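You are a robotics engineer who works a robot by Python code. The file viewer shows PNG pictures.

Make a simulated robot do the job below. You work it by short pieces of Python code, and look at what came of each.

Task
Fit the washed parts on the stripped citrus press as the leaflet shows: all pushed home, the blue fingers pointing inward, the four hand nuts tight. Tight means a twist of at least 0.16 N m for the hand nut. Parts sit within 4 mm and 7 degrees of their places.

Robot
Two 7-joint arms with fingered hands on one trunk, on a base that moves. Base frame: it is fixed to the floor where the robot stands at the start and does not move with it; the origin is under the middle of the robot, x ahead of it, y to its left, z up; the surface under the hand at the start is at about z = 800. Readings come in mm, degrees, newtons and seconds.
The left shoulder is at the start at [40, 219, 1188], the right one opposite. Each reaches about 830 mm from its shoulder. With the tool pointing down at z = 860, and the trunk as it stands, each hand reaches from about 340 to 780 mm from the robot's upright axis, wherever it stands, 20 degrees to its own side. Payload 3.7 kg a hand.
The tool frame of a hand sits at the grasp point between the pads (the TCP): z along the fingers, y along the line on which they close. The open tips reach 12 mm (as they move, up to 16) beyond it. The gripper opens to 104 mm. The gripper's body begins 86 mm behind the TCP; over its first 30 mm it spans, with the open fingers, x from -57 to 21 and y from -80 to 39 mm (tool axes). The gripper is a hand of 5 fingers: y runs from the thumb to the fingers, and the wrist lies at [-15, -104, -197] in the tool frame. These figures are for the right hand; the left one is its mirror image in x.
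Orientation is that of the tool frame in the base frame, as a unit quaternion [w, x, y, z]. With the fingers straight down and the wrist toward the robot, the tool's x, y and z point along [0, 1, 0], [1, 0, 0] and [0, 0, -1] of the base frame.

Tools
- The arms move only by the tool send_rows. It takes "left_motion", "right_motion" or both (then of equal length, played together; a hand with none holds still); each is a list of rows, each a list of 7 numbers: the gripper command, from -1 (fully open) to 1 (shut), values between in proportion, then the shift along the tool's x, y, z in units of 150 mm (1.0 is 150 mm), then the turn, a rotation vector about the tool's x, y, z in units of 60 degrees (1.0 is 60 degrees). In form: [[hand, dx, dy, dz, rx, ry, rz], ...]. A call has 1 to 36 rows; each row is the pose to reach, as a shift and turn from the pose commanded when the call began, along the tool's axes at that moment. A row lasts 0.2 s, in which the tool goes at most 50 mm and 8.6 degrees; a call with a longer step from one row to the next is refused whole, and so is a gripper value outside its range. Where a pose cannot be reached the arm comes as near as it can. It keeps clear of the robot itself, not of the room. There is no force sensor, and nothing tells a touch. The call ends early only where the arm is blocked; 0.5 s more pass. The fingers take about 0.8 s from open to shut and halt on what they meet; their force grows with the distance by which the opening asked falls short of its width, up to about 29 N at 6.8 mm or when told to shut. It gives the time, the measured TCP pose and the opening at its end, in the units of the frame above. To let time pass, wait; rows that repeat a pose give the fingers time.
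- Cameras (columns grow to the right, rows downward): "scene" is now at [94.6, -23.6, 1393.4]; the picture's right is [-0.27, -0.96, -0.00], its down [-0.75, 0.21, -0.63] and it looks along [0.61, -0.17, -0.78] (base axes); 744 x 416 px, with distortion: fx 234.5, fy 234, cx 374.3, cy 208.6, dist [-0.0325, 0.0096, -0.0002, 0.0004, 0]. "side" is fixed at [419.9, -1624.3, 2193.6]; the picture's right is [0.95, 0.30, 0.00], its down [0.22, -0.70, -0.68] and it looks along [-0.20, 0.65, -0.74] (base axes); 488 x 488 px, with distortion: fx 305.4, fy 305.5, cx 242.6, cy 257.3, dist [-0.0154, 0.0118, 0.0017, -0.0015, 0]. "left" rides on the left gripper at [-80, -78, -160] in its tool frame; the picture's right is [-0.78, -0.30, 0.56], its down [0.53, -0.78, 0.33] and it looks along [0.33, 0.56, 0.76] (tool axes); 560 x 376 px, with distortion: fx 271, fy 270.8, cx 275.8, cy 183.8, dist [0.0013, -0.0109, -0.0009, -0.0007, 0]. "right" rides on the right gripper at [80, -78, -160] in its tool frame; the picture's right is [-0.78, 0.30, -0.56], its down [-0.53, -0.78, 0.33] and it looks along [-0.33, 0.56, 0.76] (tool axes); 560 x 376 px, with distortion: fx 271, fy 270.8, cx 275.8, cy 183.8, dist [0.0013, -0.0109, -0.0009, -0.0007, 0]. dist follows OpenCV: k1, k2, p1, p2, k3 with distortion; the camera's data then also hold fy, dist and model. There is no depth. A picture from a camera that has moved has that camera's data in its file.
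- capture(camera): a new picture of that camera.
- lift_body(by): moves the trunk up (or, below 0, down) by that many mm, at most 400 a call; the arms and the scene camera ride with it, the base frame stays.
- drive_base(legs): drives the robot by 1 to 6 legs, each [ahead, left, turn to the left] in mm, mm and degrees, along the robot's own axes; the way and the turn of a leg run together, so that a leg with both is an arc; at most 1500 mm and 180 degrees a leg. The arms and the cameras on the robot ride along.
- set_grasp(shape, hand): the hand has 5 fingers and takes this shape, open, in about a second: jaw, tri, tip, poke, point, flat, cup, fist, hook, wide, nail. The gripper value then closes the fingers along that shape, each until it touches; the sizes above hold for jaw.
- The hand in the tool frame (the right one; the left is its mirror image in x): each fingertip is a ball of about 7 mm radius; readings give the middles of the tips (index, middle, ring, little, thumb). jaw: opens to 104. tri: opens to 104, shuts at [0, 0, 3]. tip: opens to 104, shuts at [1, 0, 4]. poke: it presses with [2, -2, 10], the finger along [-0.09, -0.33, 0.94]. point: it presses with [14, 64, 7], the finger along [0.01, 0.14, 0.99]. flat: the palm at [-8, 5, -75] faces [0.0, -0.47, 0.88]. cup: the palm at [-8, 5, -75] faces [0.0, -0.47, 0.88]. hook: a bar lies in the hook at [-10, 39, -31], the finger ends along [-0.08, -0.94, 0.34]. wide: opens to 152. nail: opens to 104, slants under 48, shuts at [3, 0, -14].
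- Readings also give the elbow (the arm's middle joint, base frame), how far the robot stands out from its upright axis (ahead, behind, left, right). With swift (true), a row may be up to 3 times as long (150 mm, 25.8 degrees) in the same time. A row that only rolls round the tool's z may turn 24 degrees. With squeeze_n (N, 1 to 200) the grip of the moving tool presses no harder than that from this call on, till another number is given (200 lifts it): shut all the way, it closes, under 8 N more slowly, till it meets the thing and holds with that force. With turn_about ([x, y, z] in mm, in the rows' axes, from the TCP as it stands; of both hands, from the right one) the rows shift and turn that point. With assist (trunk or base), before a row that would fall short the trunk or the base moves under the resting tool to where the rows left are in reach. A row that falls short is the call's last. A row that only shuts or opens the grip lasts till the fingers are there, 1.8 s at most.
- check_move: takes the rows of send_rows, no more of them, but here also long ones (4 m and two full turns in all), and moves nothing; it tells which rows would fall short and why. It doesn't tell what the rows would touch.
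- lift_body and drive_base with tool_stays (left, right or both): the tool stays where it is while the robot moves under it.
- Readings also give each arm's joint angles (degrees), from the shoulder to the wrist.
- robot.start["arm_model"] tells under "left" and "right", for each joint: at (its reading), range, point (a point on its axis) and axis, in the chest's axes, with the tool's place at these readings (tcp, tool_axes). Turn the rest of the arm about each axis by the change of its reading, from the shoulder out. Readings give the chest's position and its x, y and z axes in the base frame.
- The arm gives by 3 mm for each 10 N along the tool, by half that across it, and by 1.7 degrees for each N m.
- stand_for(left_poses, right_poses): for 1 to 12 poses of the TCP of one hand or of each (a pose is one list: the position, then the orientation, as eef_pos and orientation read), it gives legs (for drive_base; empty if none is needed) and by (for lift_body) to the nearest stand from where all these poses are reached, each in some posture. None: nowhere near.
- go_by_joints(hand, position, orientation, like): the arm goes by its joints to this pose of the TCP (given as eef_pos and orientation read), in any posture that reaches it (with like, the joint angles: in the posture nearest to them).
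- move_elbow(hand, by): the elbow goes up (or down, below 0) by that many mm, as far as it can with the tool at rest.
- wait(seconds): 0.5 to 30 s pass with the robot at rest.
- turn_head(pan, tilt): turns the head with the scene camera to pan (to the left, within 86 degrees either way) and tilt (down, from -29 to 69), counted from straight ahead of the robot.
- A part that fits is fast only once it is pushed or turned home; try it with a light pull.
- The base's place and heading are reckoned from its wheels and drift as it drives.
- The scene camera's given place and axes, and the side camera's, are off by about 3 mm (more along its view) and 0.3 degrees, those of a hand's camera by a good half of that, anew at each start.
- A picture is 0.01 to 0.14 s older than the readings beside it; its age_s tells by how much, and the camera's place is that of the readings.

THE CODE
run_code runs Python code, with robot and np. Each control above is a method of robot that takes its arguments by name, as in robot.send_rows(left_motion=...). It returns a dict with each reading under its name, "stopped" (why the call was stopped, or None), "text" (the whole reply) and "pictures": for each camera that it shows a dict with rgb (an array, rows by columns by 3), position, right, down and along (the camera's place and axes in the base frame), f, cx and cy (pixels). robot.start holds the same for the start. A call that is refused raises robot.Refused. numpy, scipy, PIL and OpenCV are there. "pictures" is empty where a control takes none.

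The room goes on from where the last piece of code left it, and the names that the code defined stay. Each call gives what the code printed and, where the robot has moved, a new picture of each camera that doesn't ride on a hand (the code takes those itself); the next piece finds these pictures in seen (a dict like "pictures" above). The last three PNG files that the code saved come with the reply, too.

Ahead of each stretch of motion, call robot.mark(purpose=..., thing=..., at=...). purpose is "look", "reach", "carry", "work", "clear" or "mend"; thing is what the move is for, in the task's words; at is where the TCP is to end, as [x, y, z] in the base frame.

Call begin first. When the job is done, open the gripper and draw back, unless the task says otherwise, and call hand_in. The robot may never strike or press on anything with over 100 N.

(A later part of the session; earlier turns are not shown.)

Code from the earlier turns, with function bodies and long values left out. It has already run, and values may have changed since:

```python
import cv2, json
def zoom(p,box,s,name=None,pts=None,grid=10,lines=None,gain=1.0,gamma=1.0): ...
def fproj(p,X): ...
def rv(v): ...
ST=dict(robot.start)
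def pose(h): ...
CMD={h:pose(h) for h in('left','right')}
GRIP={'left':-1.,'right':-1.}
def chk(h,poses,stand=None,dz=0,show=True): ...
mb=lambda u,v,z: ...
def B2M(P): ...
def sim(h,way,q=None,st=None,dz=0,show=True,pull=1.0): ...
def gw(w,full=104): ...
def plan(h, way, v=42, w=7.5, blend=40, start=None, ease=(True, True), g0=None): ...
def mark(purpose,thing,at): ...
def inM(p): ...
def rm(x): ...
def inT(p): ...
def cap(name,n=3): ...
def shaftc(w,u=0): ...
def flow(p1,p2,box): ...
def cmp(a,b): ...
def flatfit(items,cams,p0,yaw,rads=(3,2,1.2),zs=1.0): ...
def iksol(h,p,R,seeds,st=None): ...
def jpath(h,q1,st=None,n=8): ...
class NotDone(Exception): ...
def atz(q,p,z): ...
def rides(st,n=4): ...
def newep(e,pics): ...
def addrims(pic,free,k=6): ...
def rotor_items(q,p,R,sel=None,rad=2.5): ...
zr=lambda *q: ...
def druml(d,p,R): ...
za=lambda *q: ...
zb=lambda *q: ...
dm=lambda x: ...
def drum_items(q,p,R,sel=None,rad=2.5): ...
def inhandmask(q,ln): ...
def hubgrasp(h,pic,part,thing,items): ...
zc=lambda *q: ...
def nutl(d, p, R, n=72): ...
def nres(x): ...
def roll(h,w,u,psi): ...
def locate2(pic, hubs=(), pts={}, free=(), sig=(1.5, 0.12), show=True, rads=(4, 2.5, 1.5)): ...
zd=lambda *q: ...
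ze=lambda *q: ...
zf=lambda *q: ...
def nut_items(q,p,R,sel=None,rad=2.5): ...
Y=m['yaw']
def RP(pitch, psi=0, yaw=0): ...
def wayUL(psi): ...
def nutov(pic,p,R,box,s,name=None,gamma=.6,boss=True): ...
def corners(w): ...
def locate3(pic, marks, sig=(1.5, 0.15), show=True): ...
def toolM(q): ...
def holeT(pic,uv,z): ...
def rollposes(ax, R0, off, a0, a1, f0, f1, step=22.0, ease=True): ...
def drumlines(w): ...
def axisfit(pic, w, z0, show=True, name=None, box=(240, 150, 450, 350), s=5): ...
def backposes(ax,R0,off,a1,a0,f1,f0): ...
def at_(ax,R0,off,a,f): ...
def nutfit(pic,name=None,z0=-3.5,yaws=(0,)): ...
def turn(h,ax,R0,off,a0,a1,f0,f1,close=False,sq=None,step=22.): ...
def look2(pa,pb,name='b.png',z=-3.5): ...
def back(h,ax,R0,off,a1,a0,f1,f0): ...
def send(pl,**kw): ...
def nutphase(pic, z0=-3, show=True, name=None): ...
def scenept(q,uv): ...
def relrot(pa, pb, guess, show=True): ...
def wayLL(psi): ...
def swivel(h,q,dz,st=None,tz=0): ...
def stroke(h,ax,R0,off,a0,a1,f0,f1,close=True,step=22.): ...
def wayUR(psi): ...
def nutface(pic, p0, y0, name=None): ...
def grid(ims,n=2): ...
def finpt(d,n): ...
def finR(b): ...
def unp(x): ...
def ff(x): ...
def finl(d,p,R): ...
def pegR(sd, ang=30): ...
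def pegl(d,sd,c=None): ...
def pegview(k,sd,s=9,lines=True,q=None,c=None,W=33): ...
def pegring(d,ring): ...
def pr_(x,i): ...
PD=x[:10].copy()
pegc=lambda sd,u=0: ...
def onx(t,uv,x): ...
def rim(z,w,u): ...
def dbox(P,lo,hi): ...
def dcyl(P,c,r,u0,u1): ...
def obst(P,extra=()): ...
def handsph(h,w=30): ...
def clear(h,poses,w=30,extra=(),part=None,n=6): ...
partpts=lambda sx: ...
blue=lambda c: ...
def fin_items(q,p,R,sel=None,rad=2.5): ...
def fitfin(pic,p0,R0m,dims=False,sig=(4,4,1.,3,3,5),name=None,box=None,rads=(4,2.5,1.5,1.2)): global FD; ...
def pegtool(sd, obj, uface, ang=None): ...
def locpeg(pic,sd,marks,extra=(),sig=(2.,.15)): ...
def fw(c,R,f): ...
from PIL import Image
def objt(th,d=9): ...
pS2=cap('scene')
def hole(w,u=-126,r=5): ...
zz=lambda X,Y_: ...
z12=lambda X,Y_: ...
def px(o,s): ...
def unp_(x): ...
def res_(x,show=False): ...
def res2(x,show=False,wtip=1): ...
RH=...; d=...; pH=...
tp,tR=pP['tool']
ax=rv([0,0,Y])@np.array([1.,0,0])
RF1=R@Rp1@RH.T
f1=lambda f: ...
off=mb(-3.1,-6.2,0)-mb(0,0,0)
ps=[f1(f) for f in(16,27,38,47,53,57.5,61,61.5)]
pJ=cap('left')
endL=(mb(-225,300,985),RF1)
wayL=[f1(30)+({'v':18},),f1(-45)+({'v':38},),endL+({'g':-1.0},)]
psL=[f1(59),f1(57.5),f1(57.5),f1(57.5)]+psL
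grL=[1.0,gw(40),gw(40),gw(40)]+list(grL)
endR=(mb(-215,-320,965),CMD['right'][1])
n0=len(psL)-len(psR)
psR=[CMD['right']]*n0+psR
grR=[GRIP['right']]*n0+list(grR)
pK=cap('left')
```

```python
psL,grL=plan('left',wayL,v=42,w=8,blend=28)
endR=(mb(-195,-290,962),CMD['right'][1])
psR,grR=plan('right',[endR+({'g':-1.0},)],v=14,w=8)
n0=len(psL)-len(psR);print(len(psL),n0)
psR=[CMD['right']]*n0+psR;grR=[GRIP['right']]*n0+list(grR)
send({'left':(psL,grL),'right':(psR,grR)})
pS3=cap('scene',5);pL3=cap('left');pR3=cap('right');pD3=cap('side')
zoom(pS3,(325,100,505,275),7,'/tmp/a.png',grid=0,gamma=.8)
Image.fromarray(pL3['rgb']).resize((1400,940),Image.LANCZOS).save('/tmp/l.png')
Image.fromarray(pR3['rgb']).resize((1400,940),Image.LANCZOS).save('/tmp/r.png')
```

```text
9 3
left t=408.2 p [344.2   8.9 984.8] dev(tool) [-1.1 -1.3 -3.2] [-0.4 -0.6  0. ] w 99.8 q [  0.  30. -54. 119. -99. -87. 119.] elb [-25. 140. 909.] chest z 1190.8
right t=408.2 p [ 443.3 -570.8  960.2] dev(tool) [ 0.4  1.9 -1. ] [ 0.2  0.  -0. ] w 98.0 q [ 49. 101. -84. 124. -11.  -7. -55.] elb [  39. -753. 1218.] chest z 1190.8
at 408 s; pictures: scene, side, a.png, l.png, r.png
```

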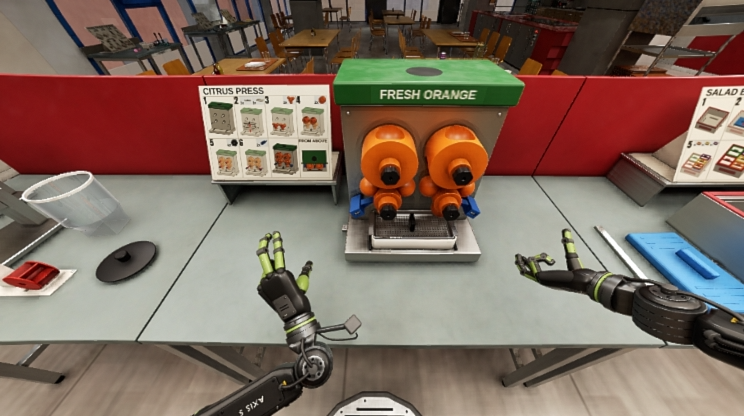

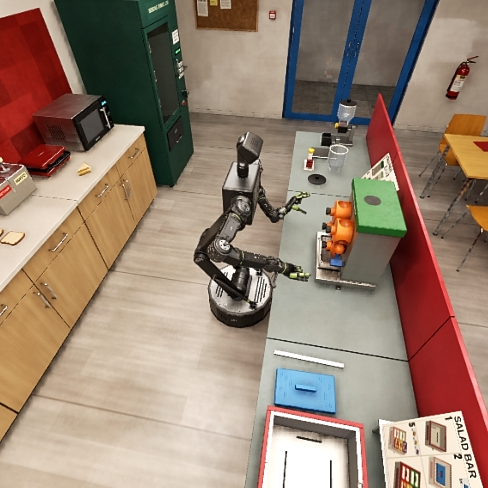

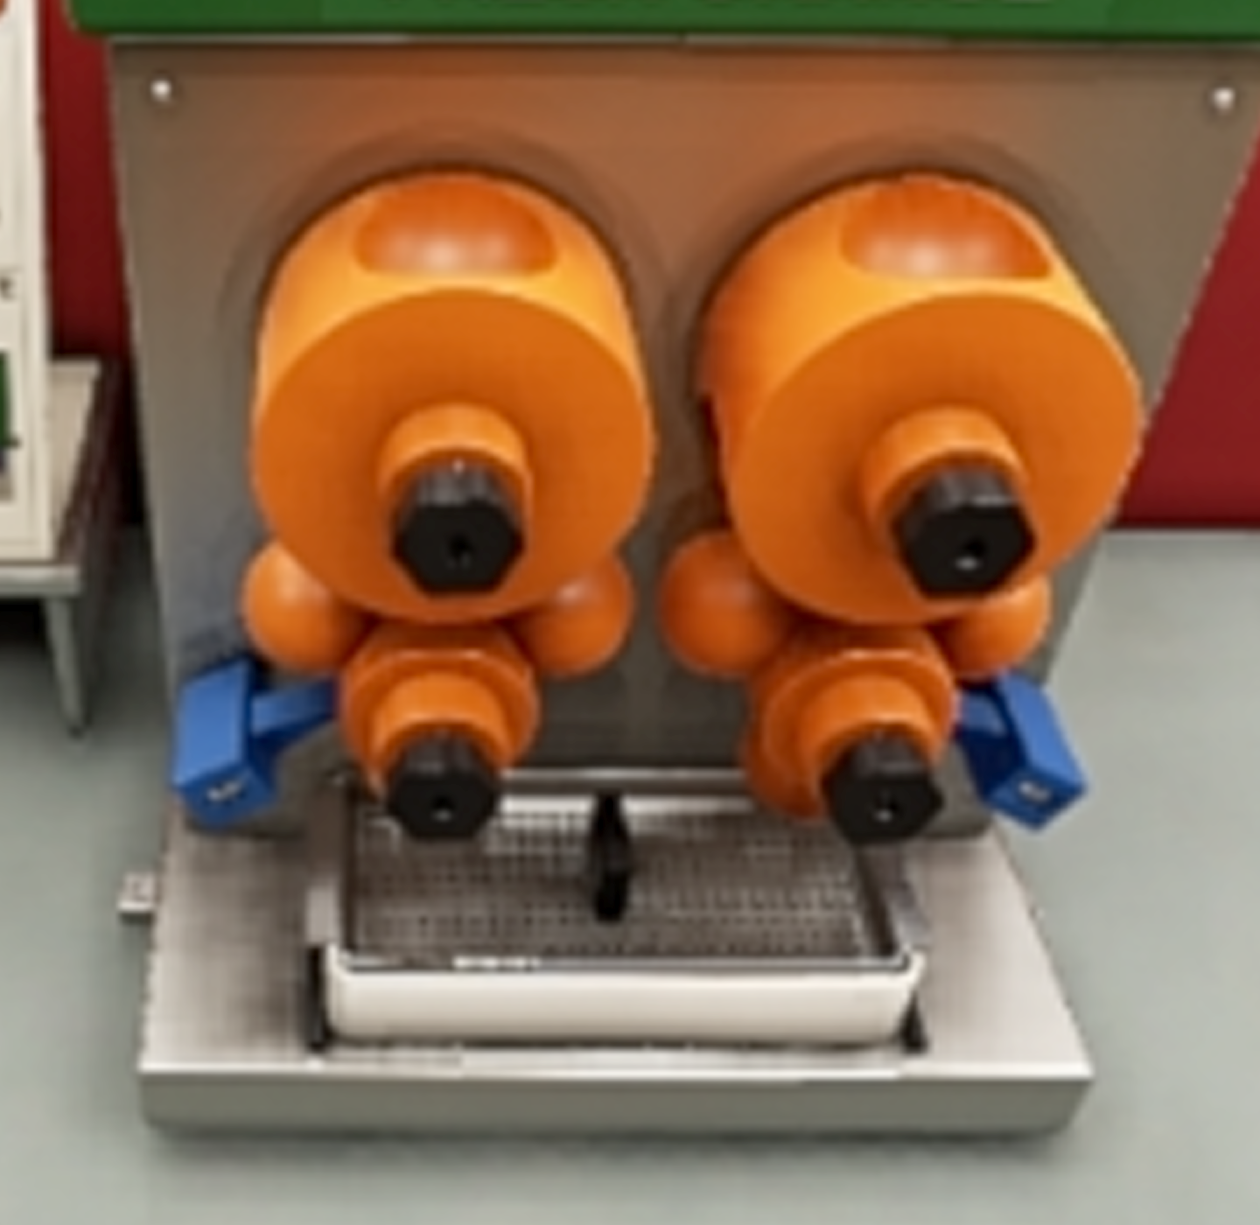

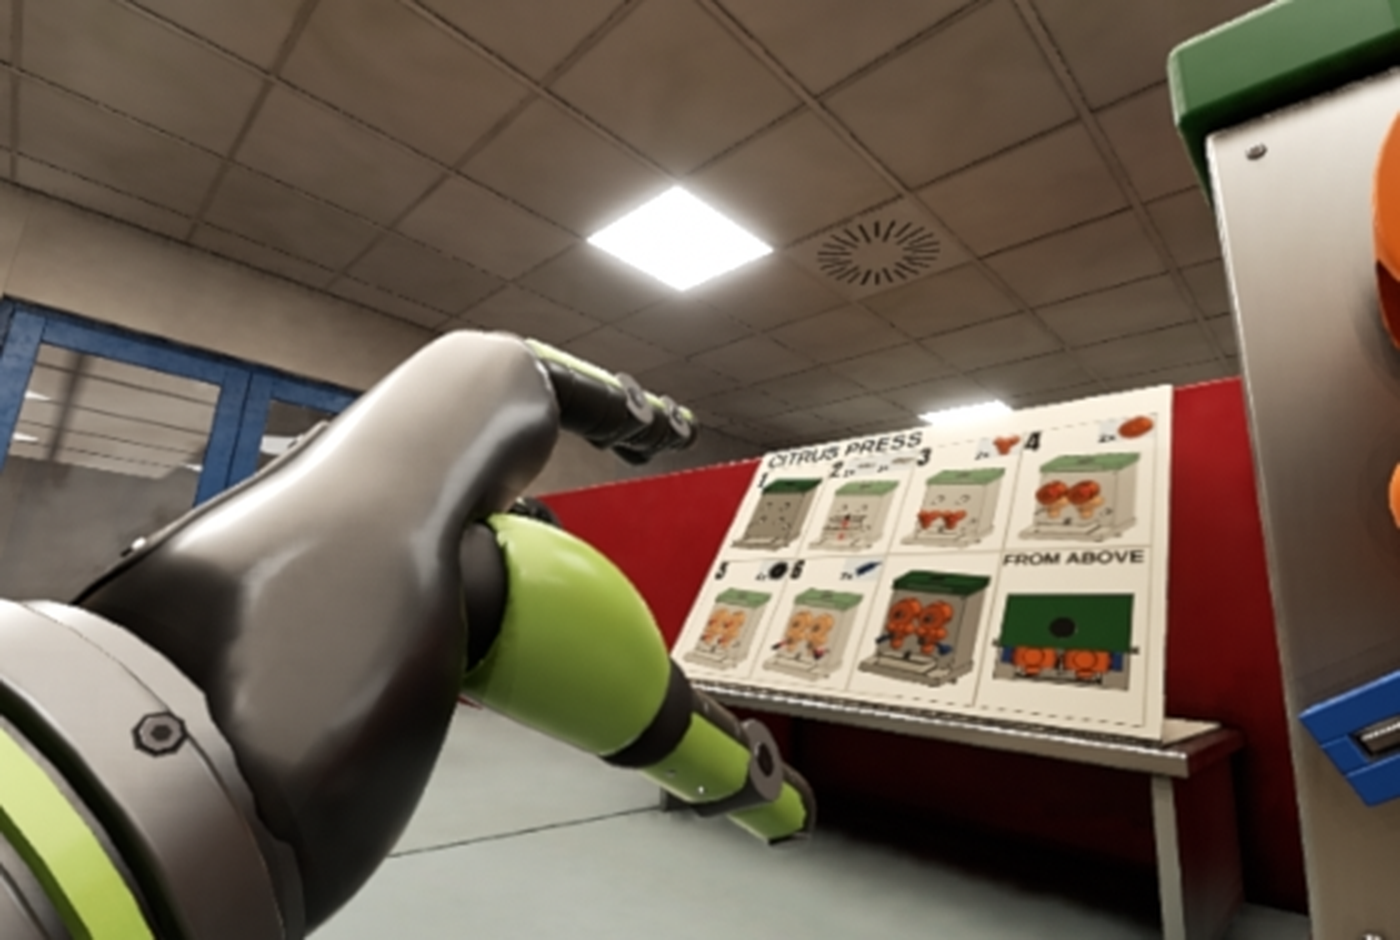

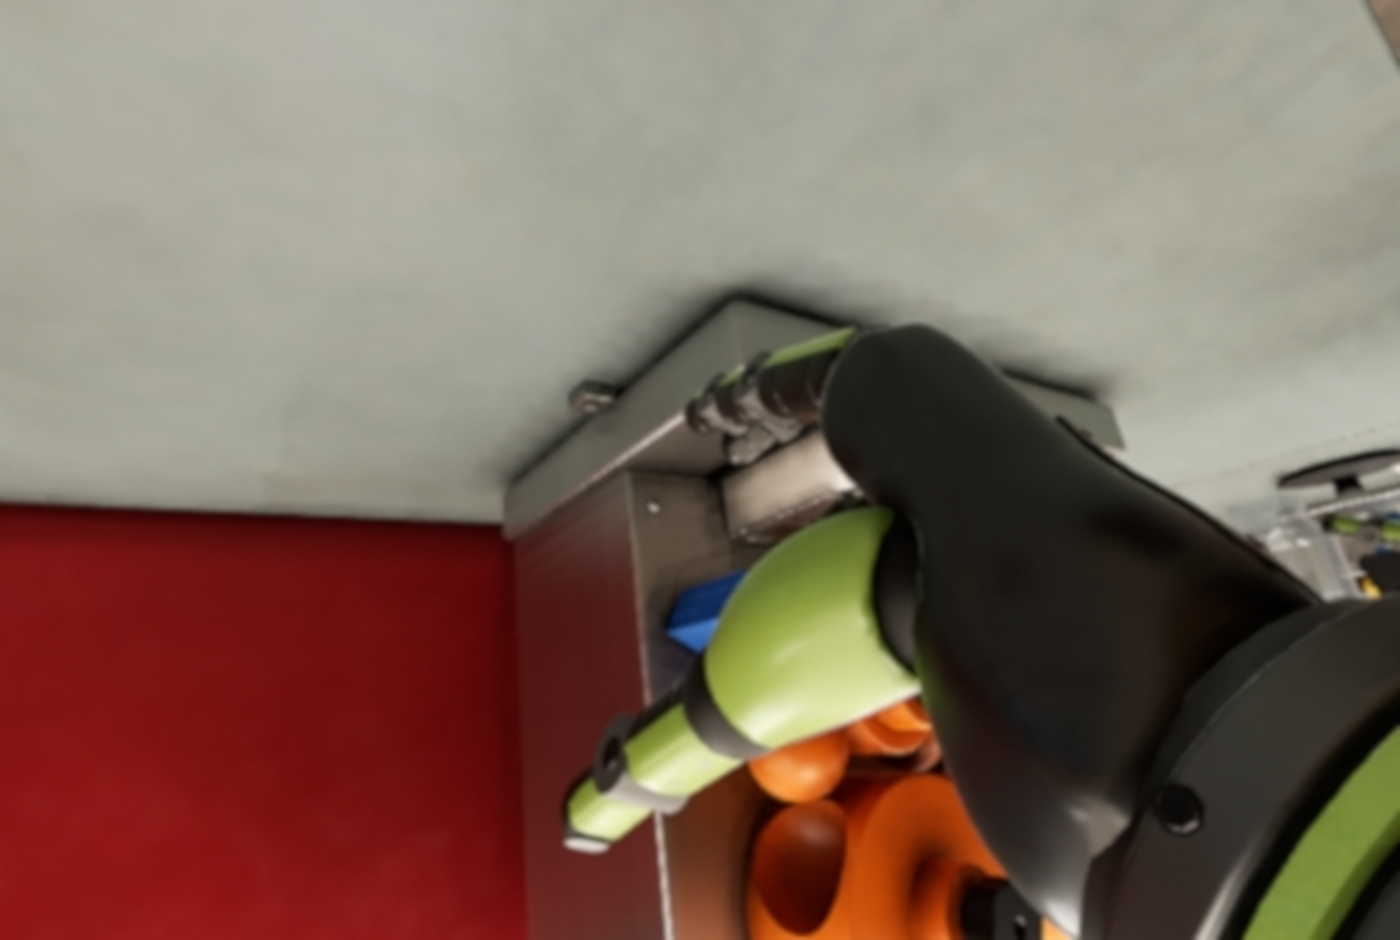

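```python
f7=px((325,100),7)
q3=locate3(pS3,[(shaftc('UL',-126),f7(458,545),.4),(shaftc('UR',-126),f7(968,548),.4),(shaftc('LL',-126),f7(441,800),.4),(shaftc('LR',-126),f7(884,803),.4),((-133.4,197.8,846.8),f7(138,1070),.5),((-133.4,-197.8,846.8),f7(1094,1078),.5),((0,172,1198.4),f7(162,90),.4),((0,-172,1198.4),f7(1223,98),.4)],sig=(4,.3))
Ls=[l for sd in(1,-1) for l in finl(d,pegc(sd,-71.2),pegR(sd,PD[2]))]
a=zoom(q3,(340,180,385,230),14,None,grid=0,gamma=.8,lines=Ls);b=zoom(q3,(445,180,490,230),14,None,grid=0,gamma=.8,lines=Ls)
Image.fromarray(np.hstack([a,b])).save('/tmp/a.png')
Image.fromarray(np.hstack([zoom(pL3,(335,215,465,290),9,None,grid=0)[:675],zoom(pL3,(505,255,560,330),9,None,grid=0,gamma=.7)[:675]])).save('/tmp/b.png')
s0=np.array(robot.start['pictures']['side']['rgb']).astype(np.uint8);s1=np.array(pD3['rgb']).astype(np.uint8)
im=np.hstack([cv2.resize(x[90:488,230:488],None,fx=2.6,fy=2.6,interpolation=cv2.INTER_CUBIC) for x in(s0,s1)])
Image.fromarray(im).save('/tmp/c.png')
```

```text
scene corr [1.97, -3.17, 1.17, -0.12, -0.04, -0.08] res px [[-0.2, -0.5], [0.2, -0.4], [0.1, 0.2], [0.2, 0.2], [-0.1, 0.1], [-0.1, -0.3], [0.1, 0.1], [-0.1, 0.2]]
at 408 s; pictures: a.png, b.png, c.png
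```

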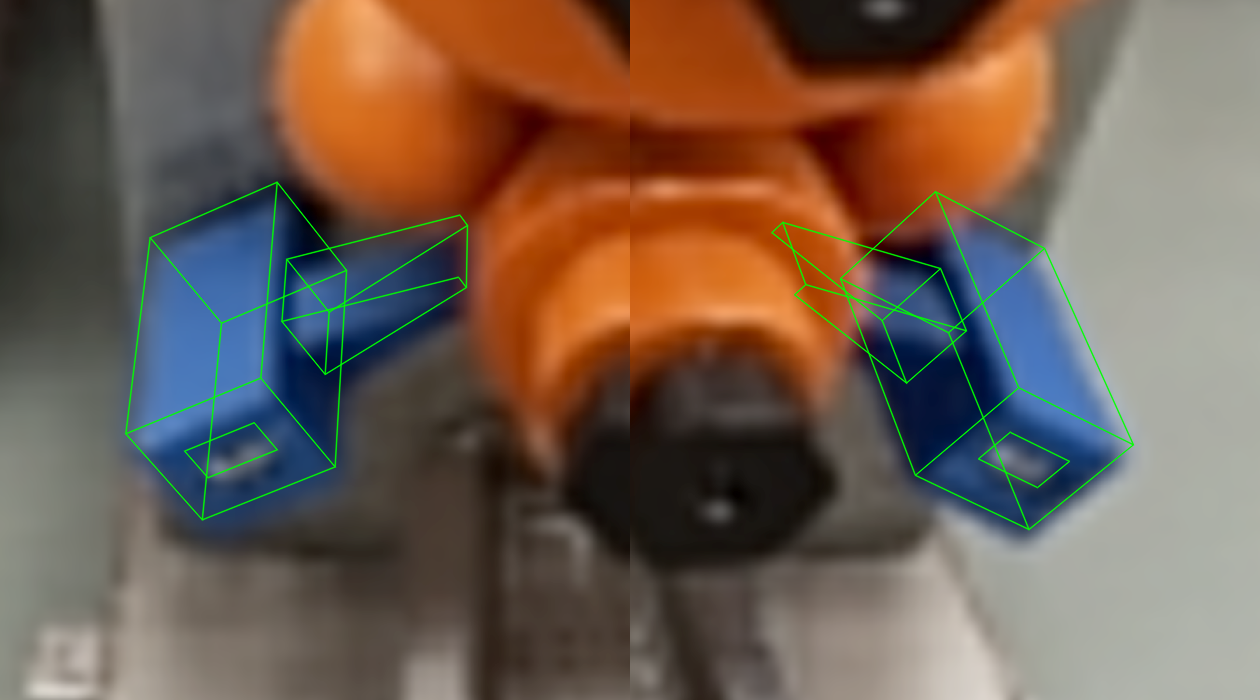

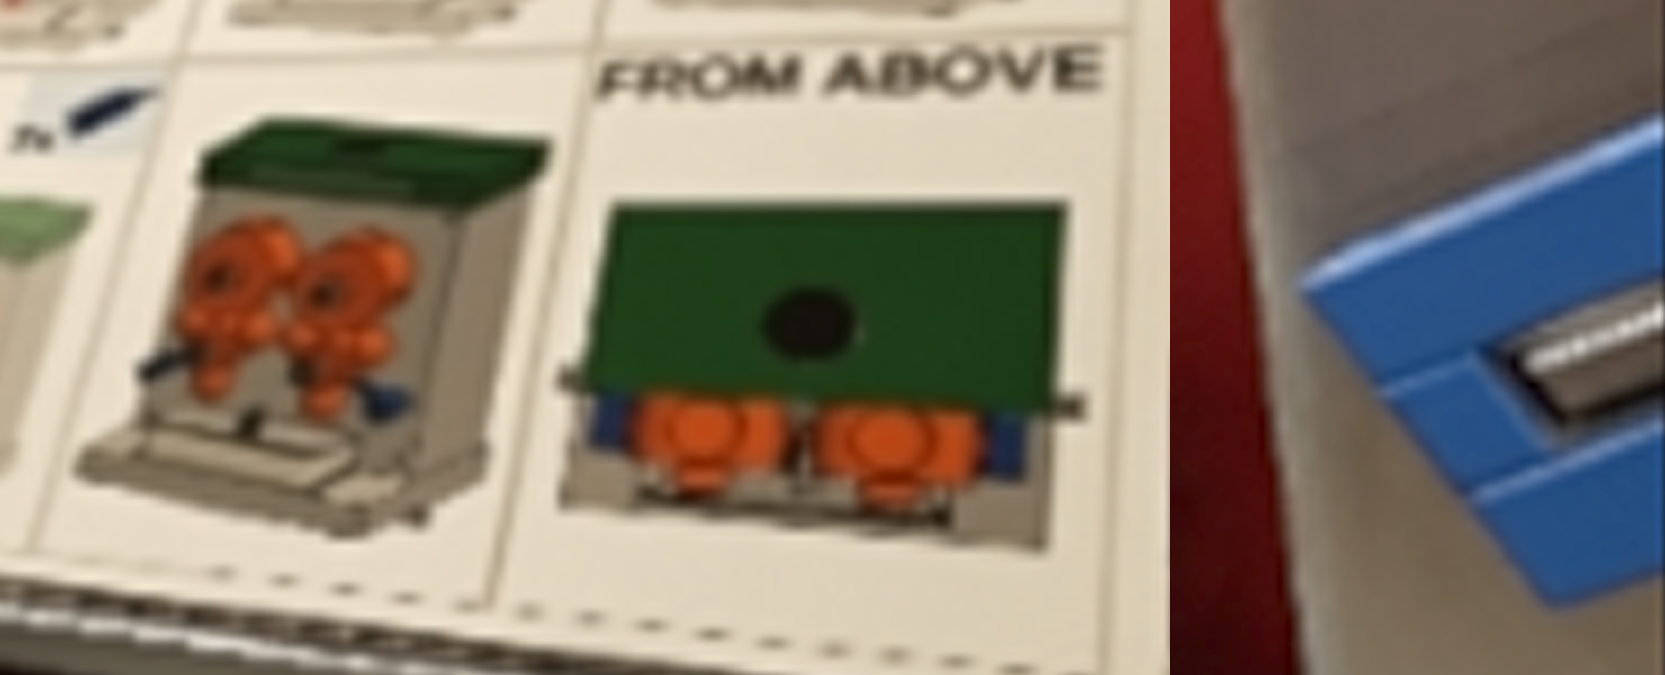

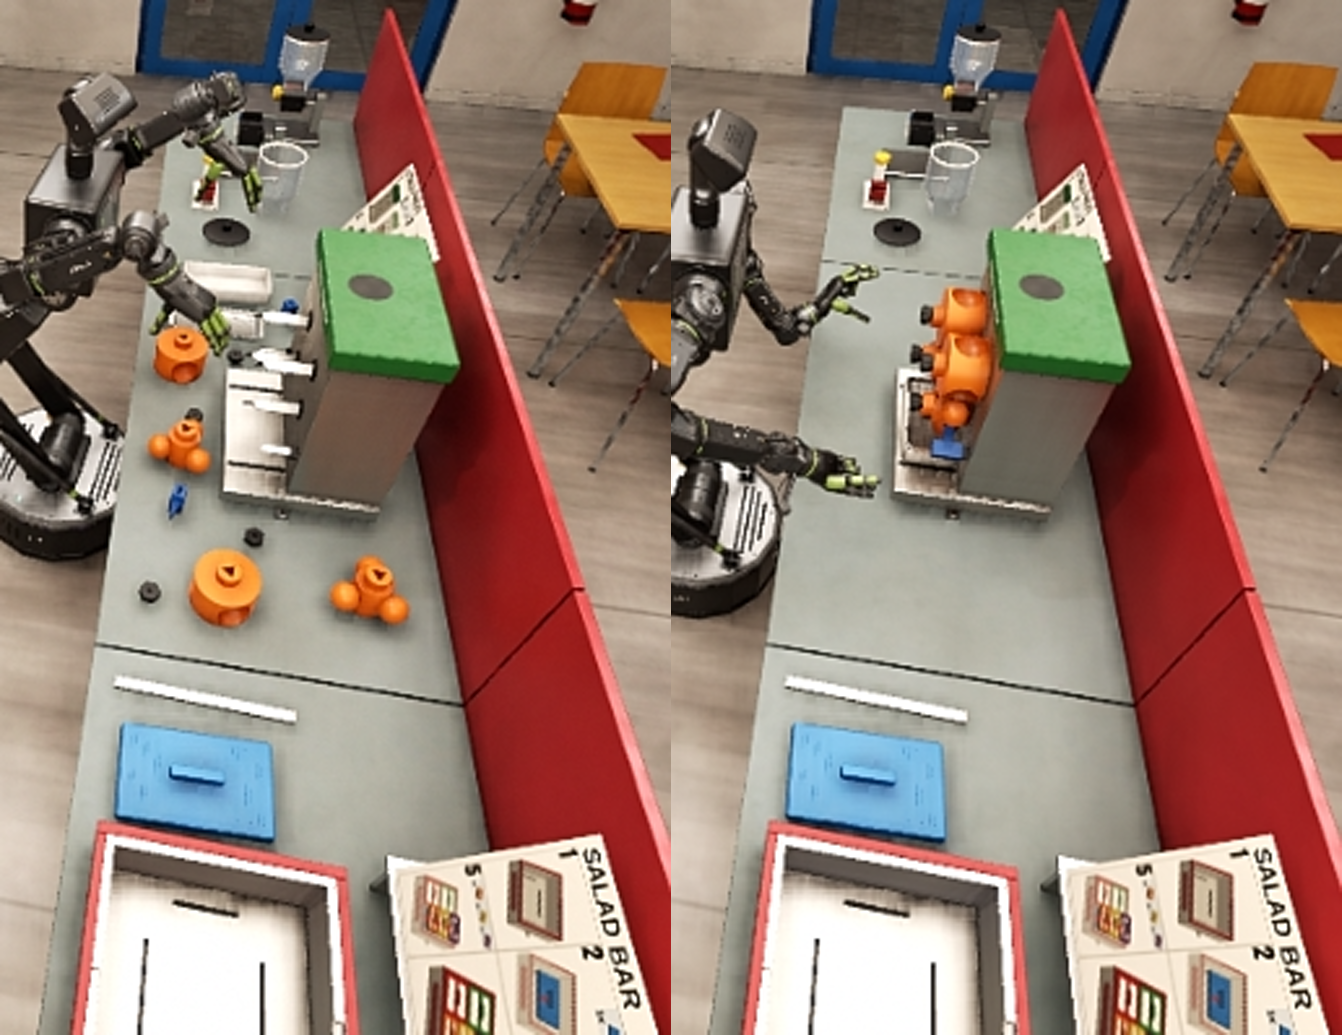

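```python
q2_=locate3(pS2,[(shaftc('UL',-126),f7(458,545),.4),(shaftc('UR',-126),f7(968,548),.4),(shaftc('LL',-126),f7(441,800),.4),(shaftc('LR',-126),f7(884,803),.4),((-133.4,197.8,846.8),f7(138,1070),.5),((-133.4,-197.8,846.8),f7(1094,1078),.5),((0,172,1198.4),f7(162,90),.4),((0,-172,1198.4),f7(1223,98),.4)],sig=(4,.3),show=False)
bx=(343,186,377,224)
Image.fromarray(np.hstack([zoom(q2_,bx,16,None,grid=0,gamma=.8,lines=pegl(PD,+1)),zoom(q2_,bx,16,None,grid=5,gamma=.8),zoom(q3,bx,16,None,grid=5,gamma=.8)])).save('/tmp/a.png')
# side camera: right finger seen across its axis
qd=inM(pD3);u=fproj(qd,[pegc(-1,-40)])[0].round().astype(int);bx=(u[0]-22,u[1]-22,u[0]+22,u[1]+22)
qd0=dict(qd);qd0['rgb']=s0
Image.fromarray(np.hstack([zoom(qd0,bx,16,None,grid=5),zoom(qd,bx,16,None,grid=5)])).save('/tmp/b.png')
```

```text
at 408 s; pictures: a.png, b.png
```

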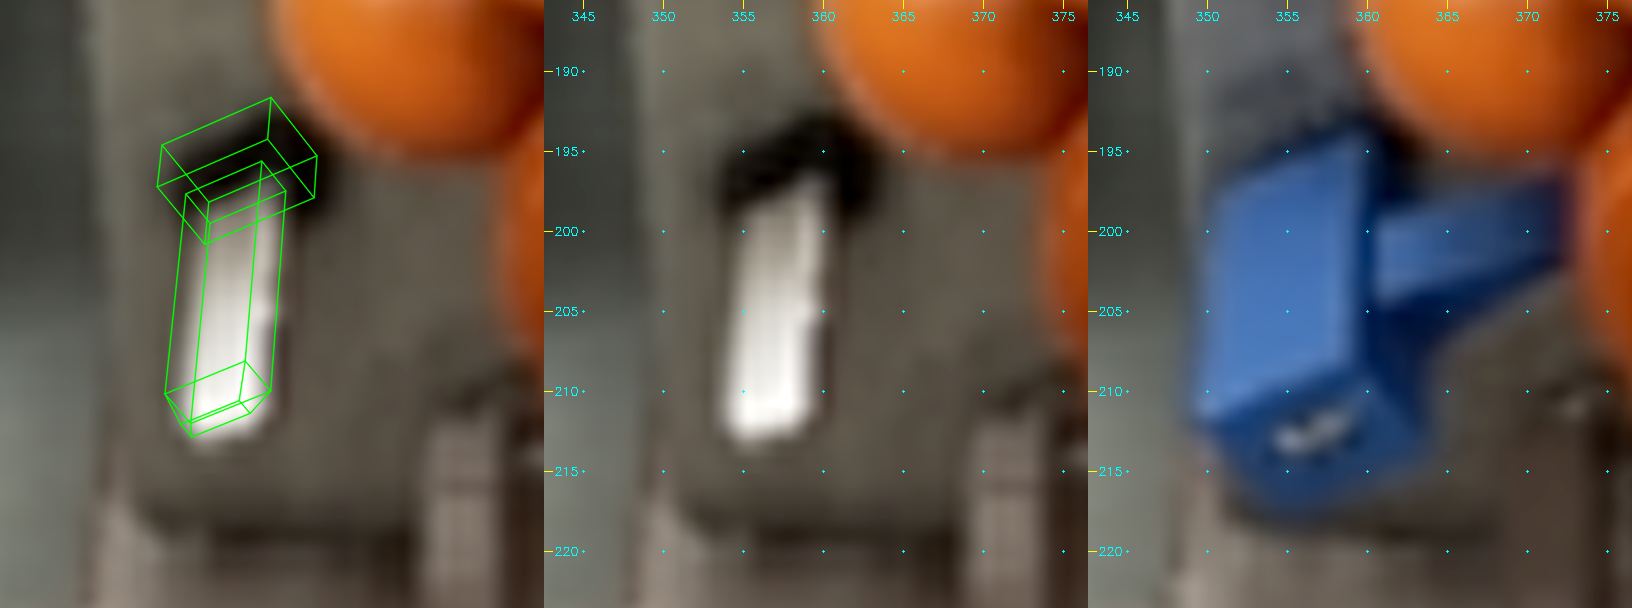

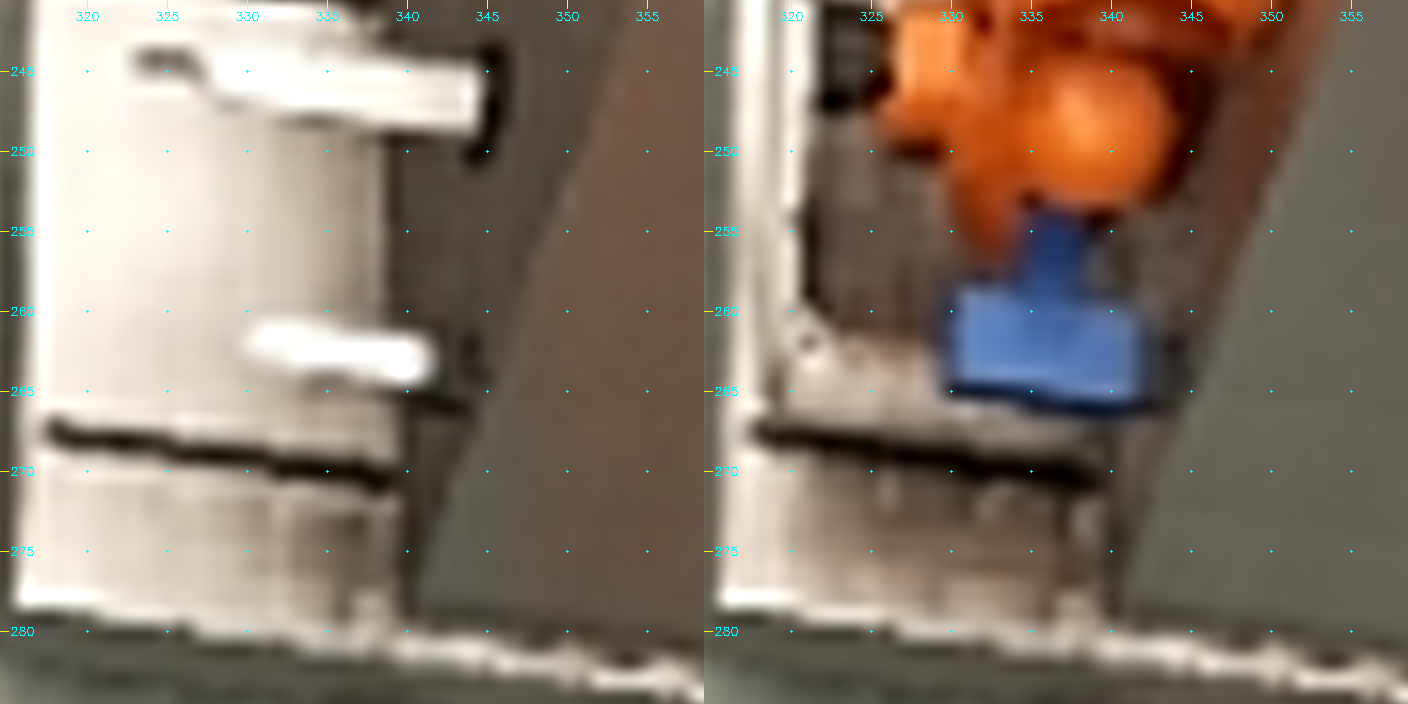

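Request:
hand_in()

```text
Handed in.
```

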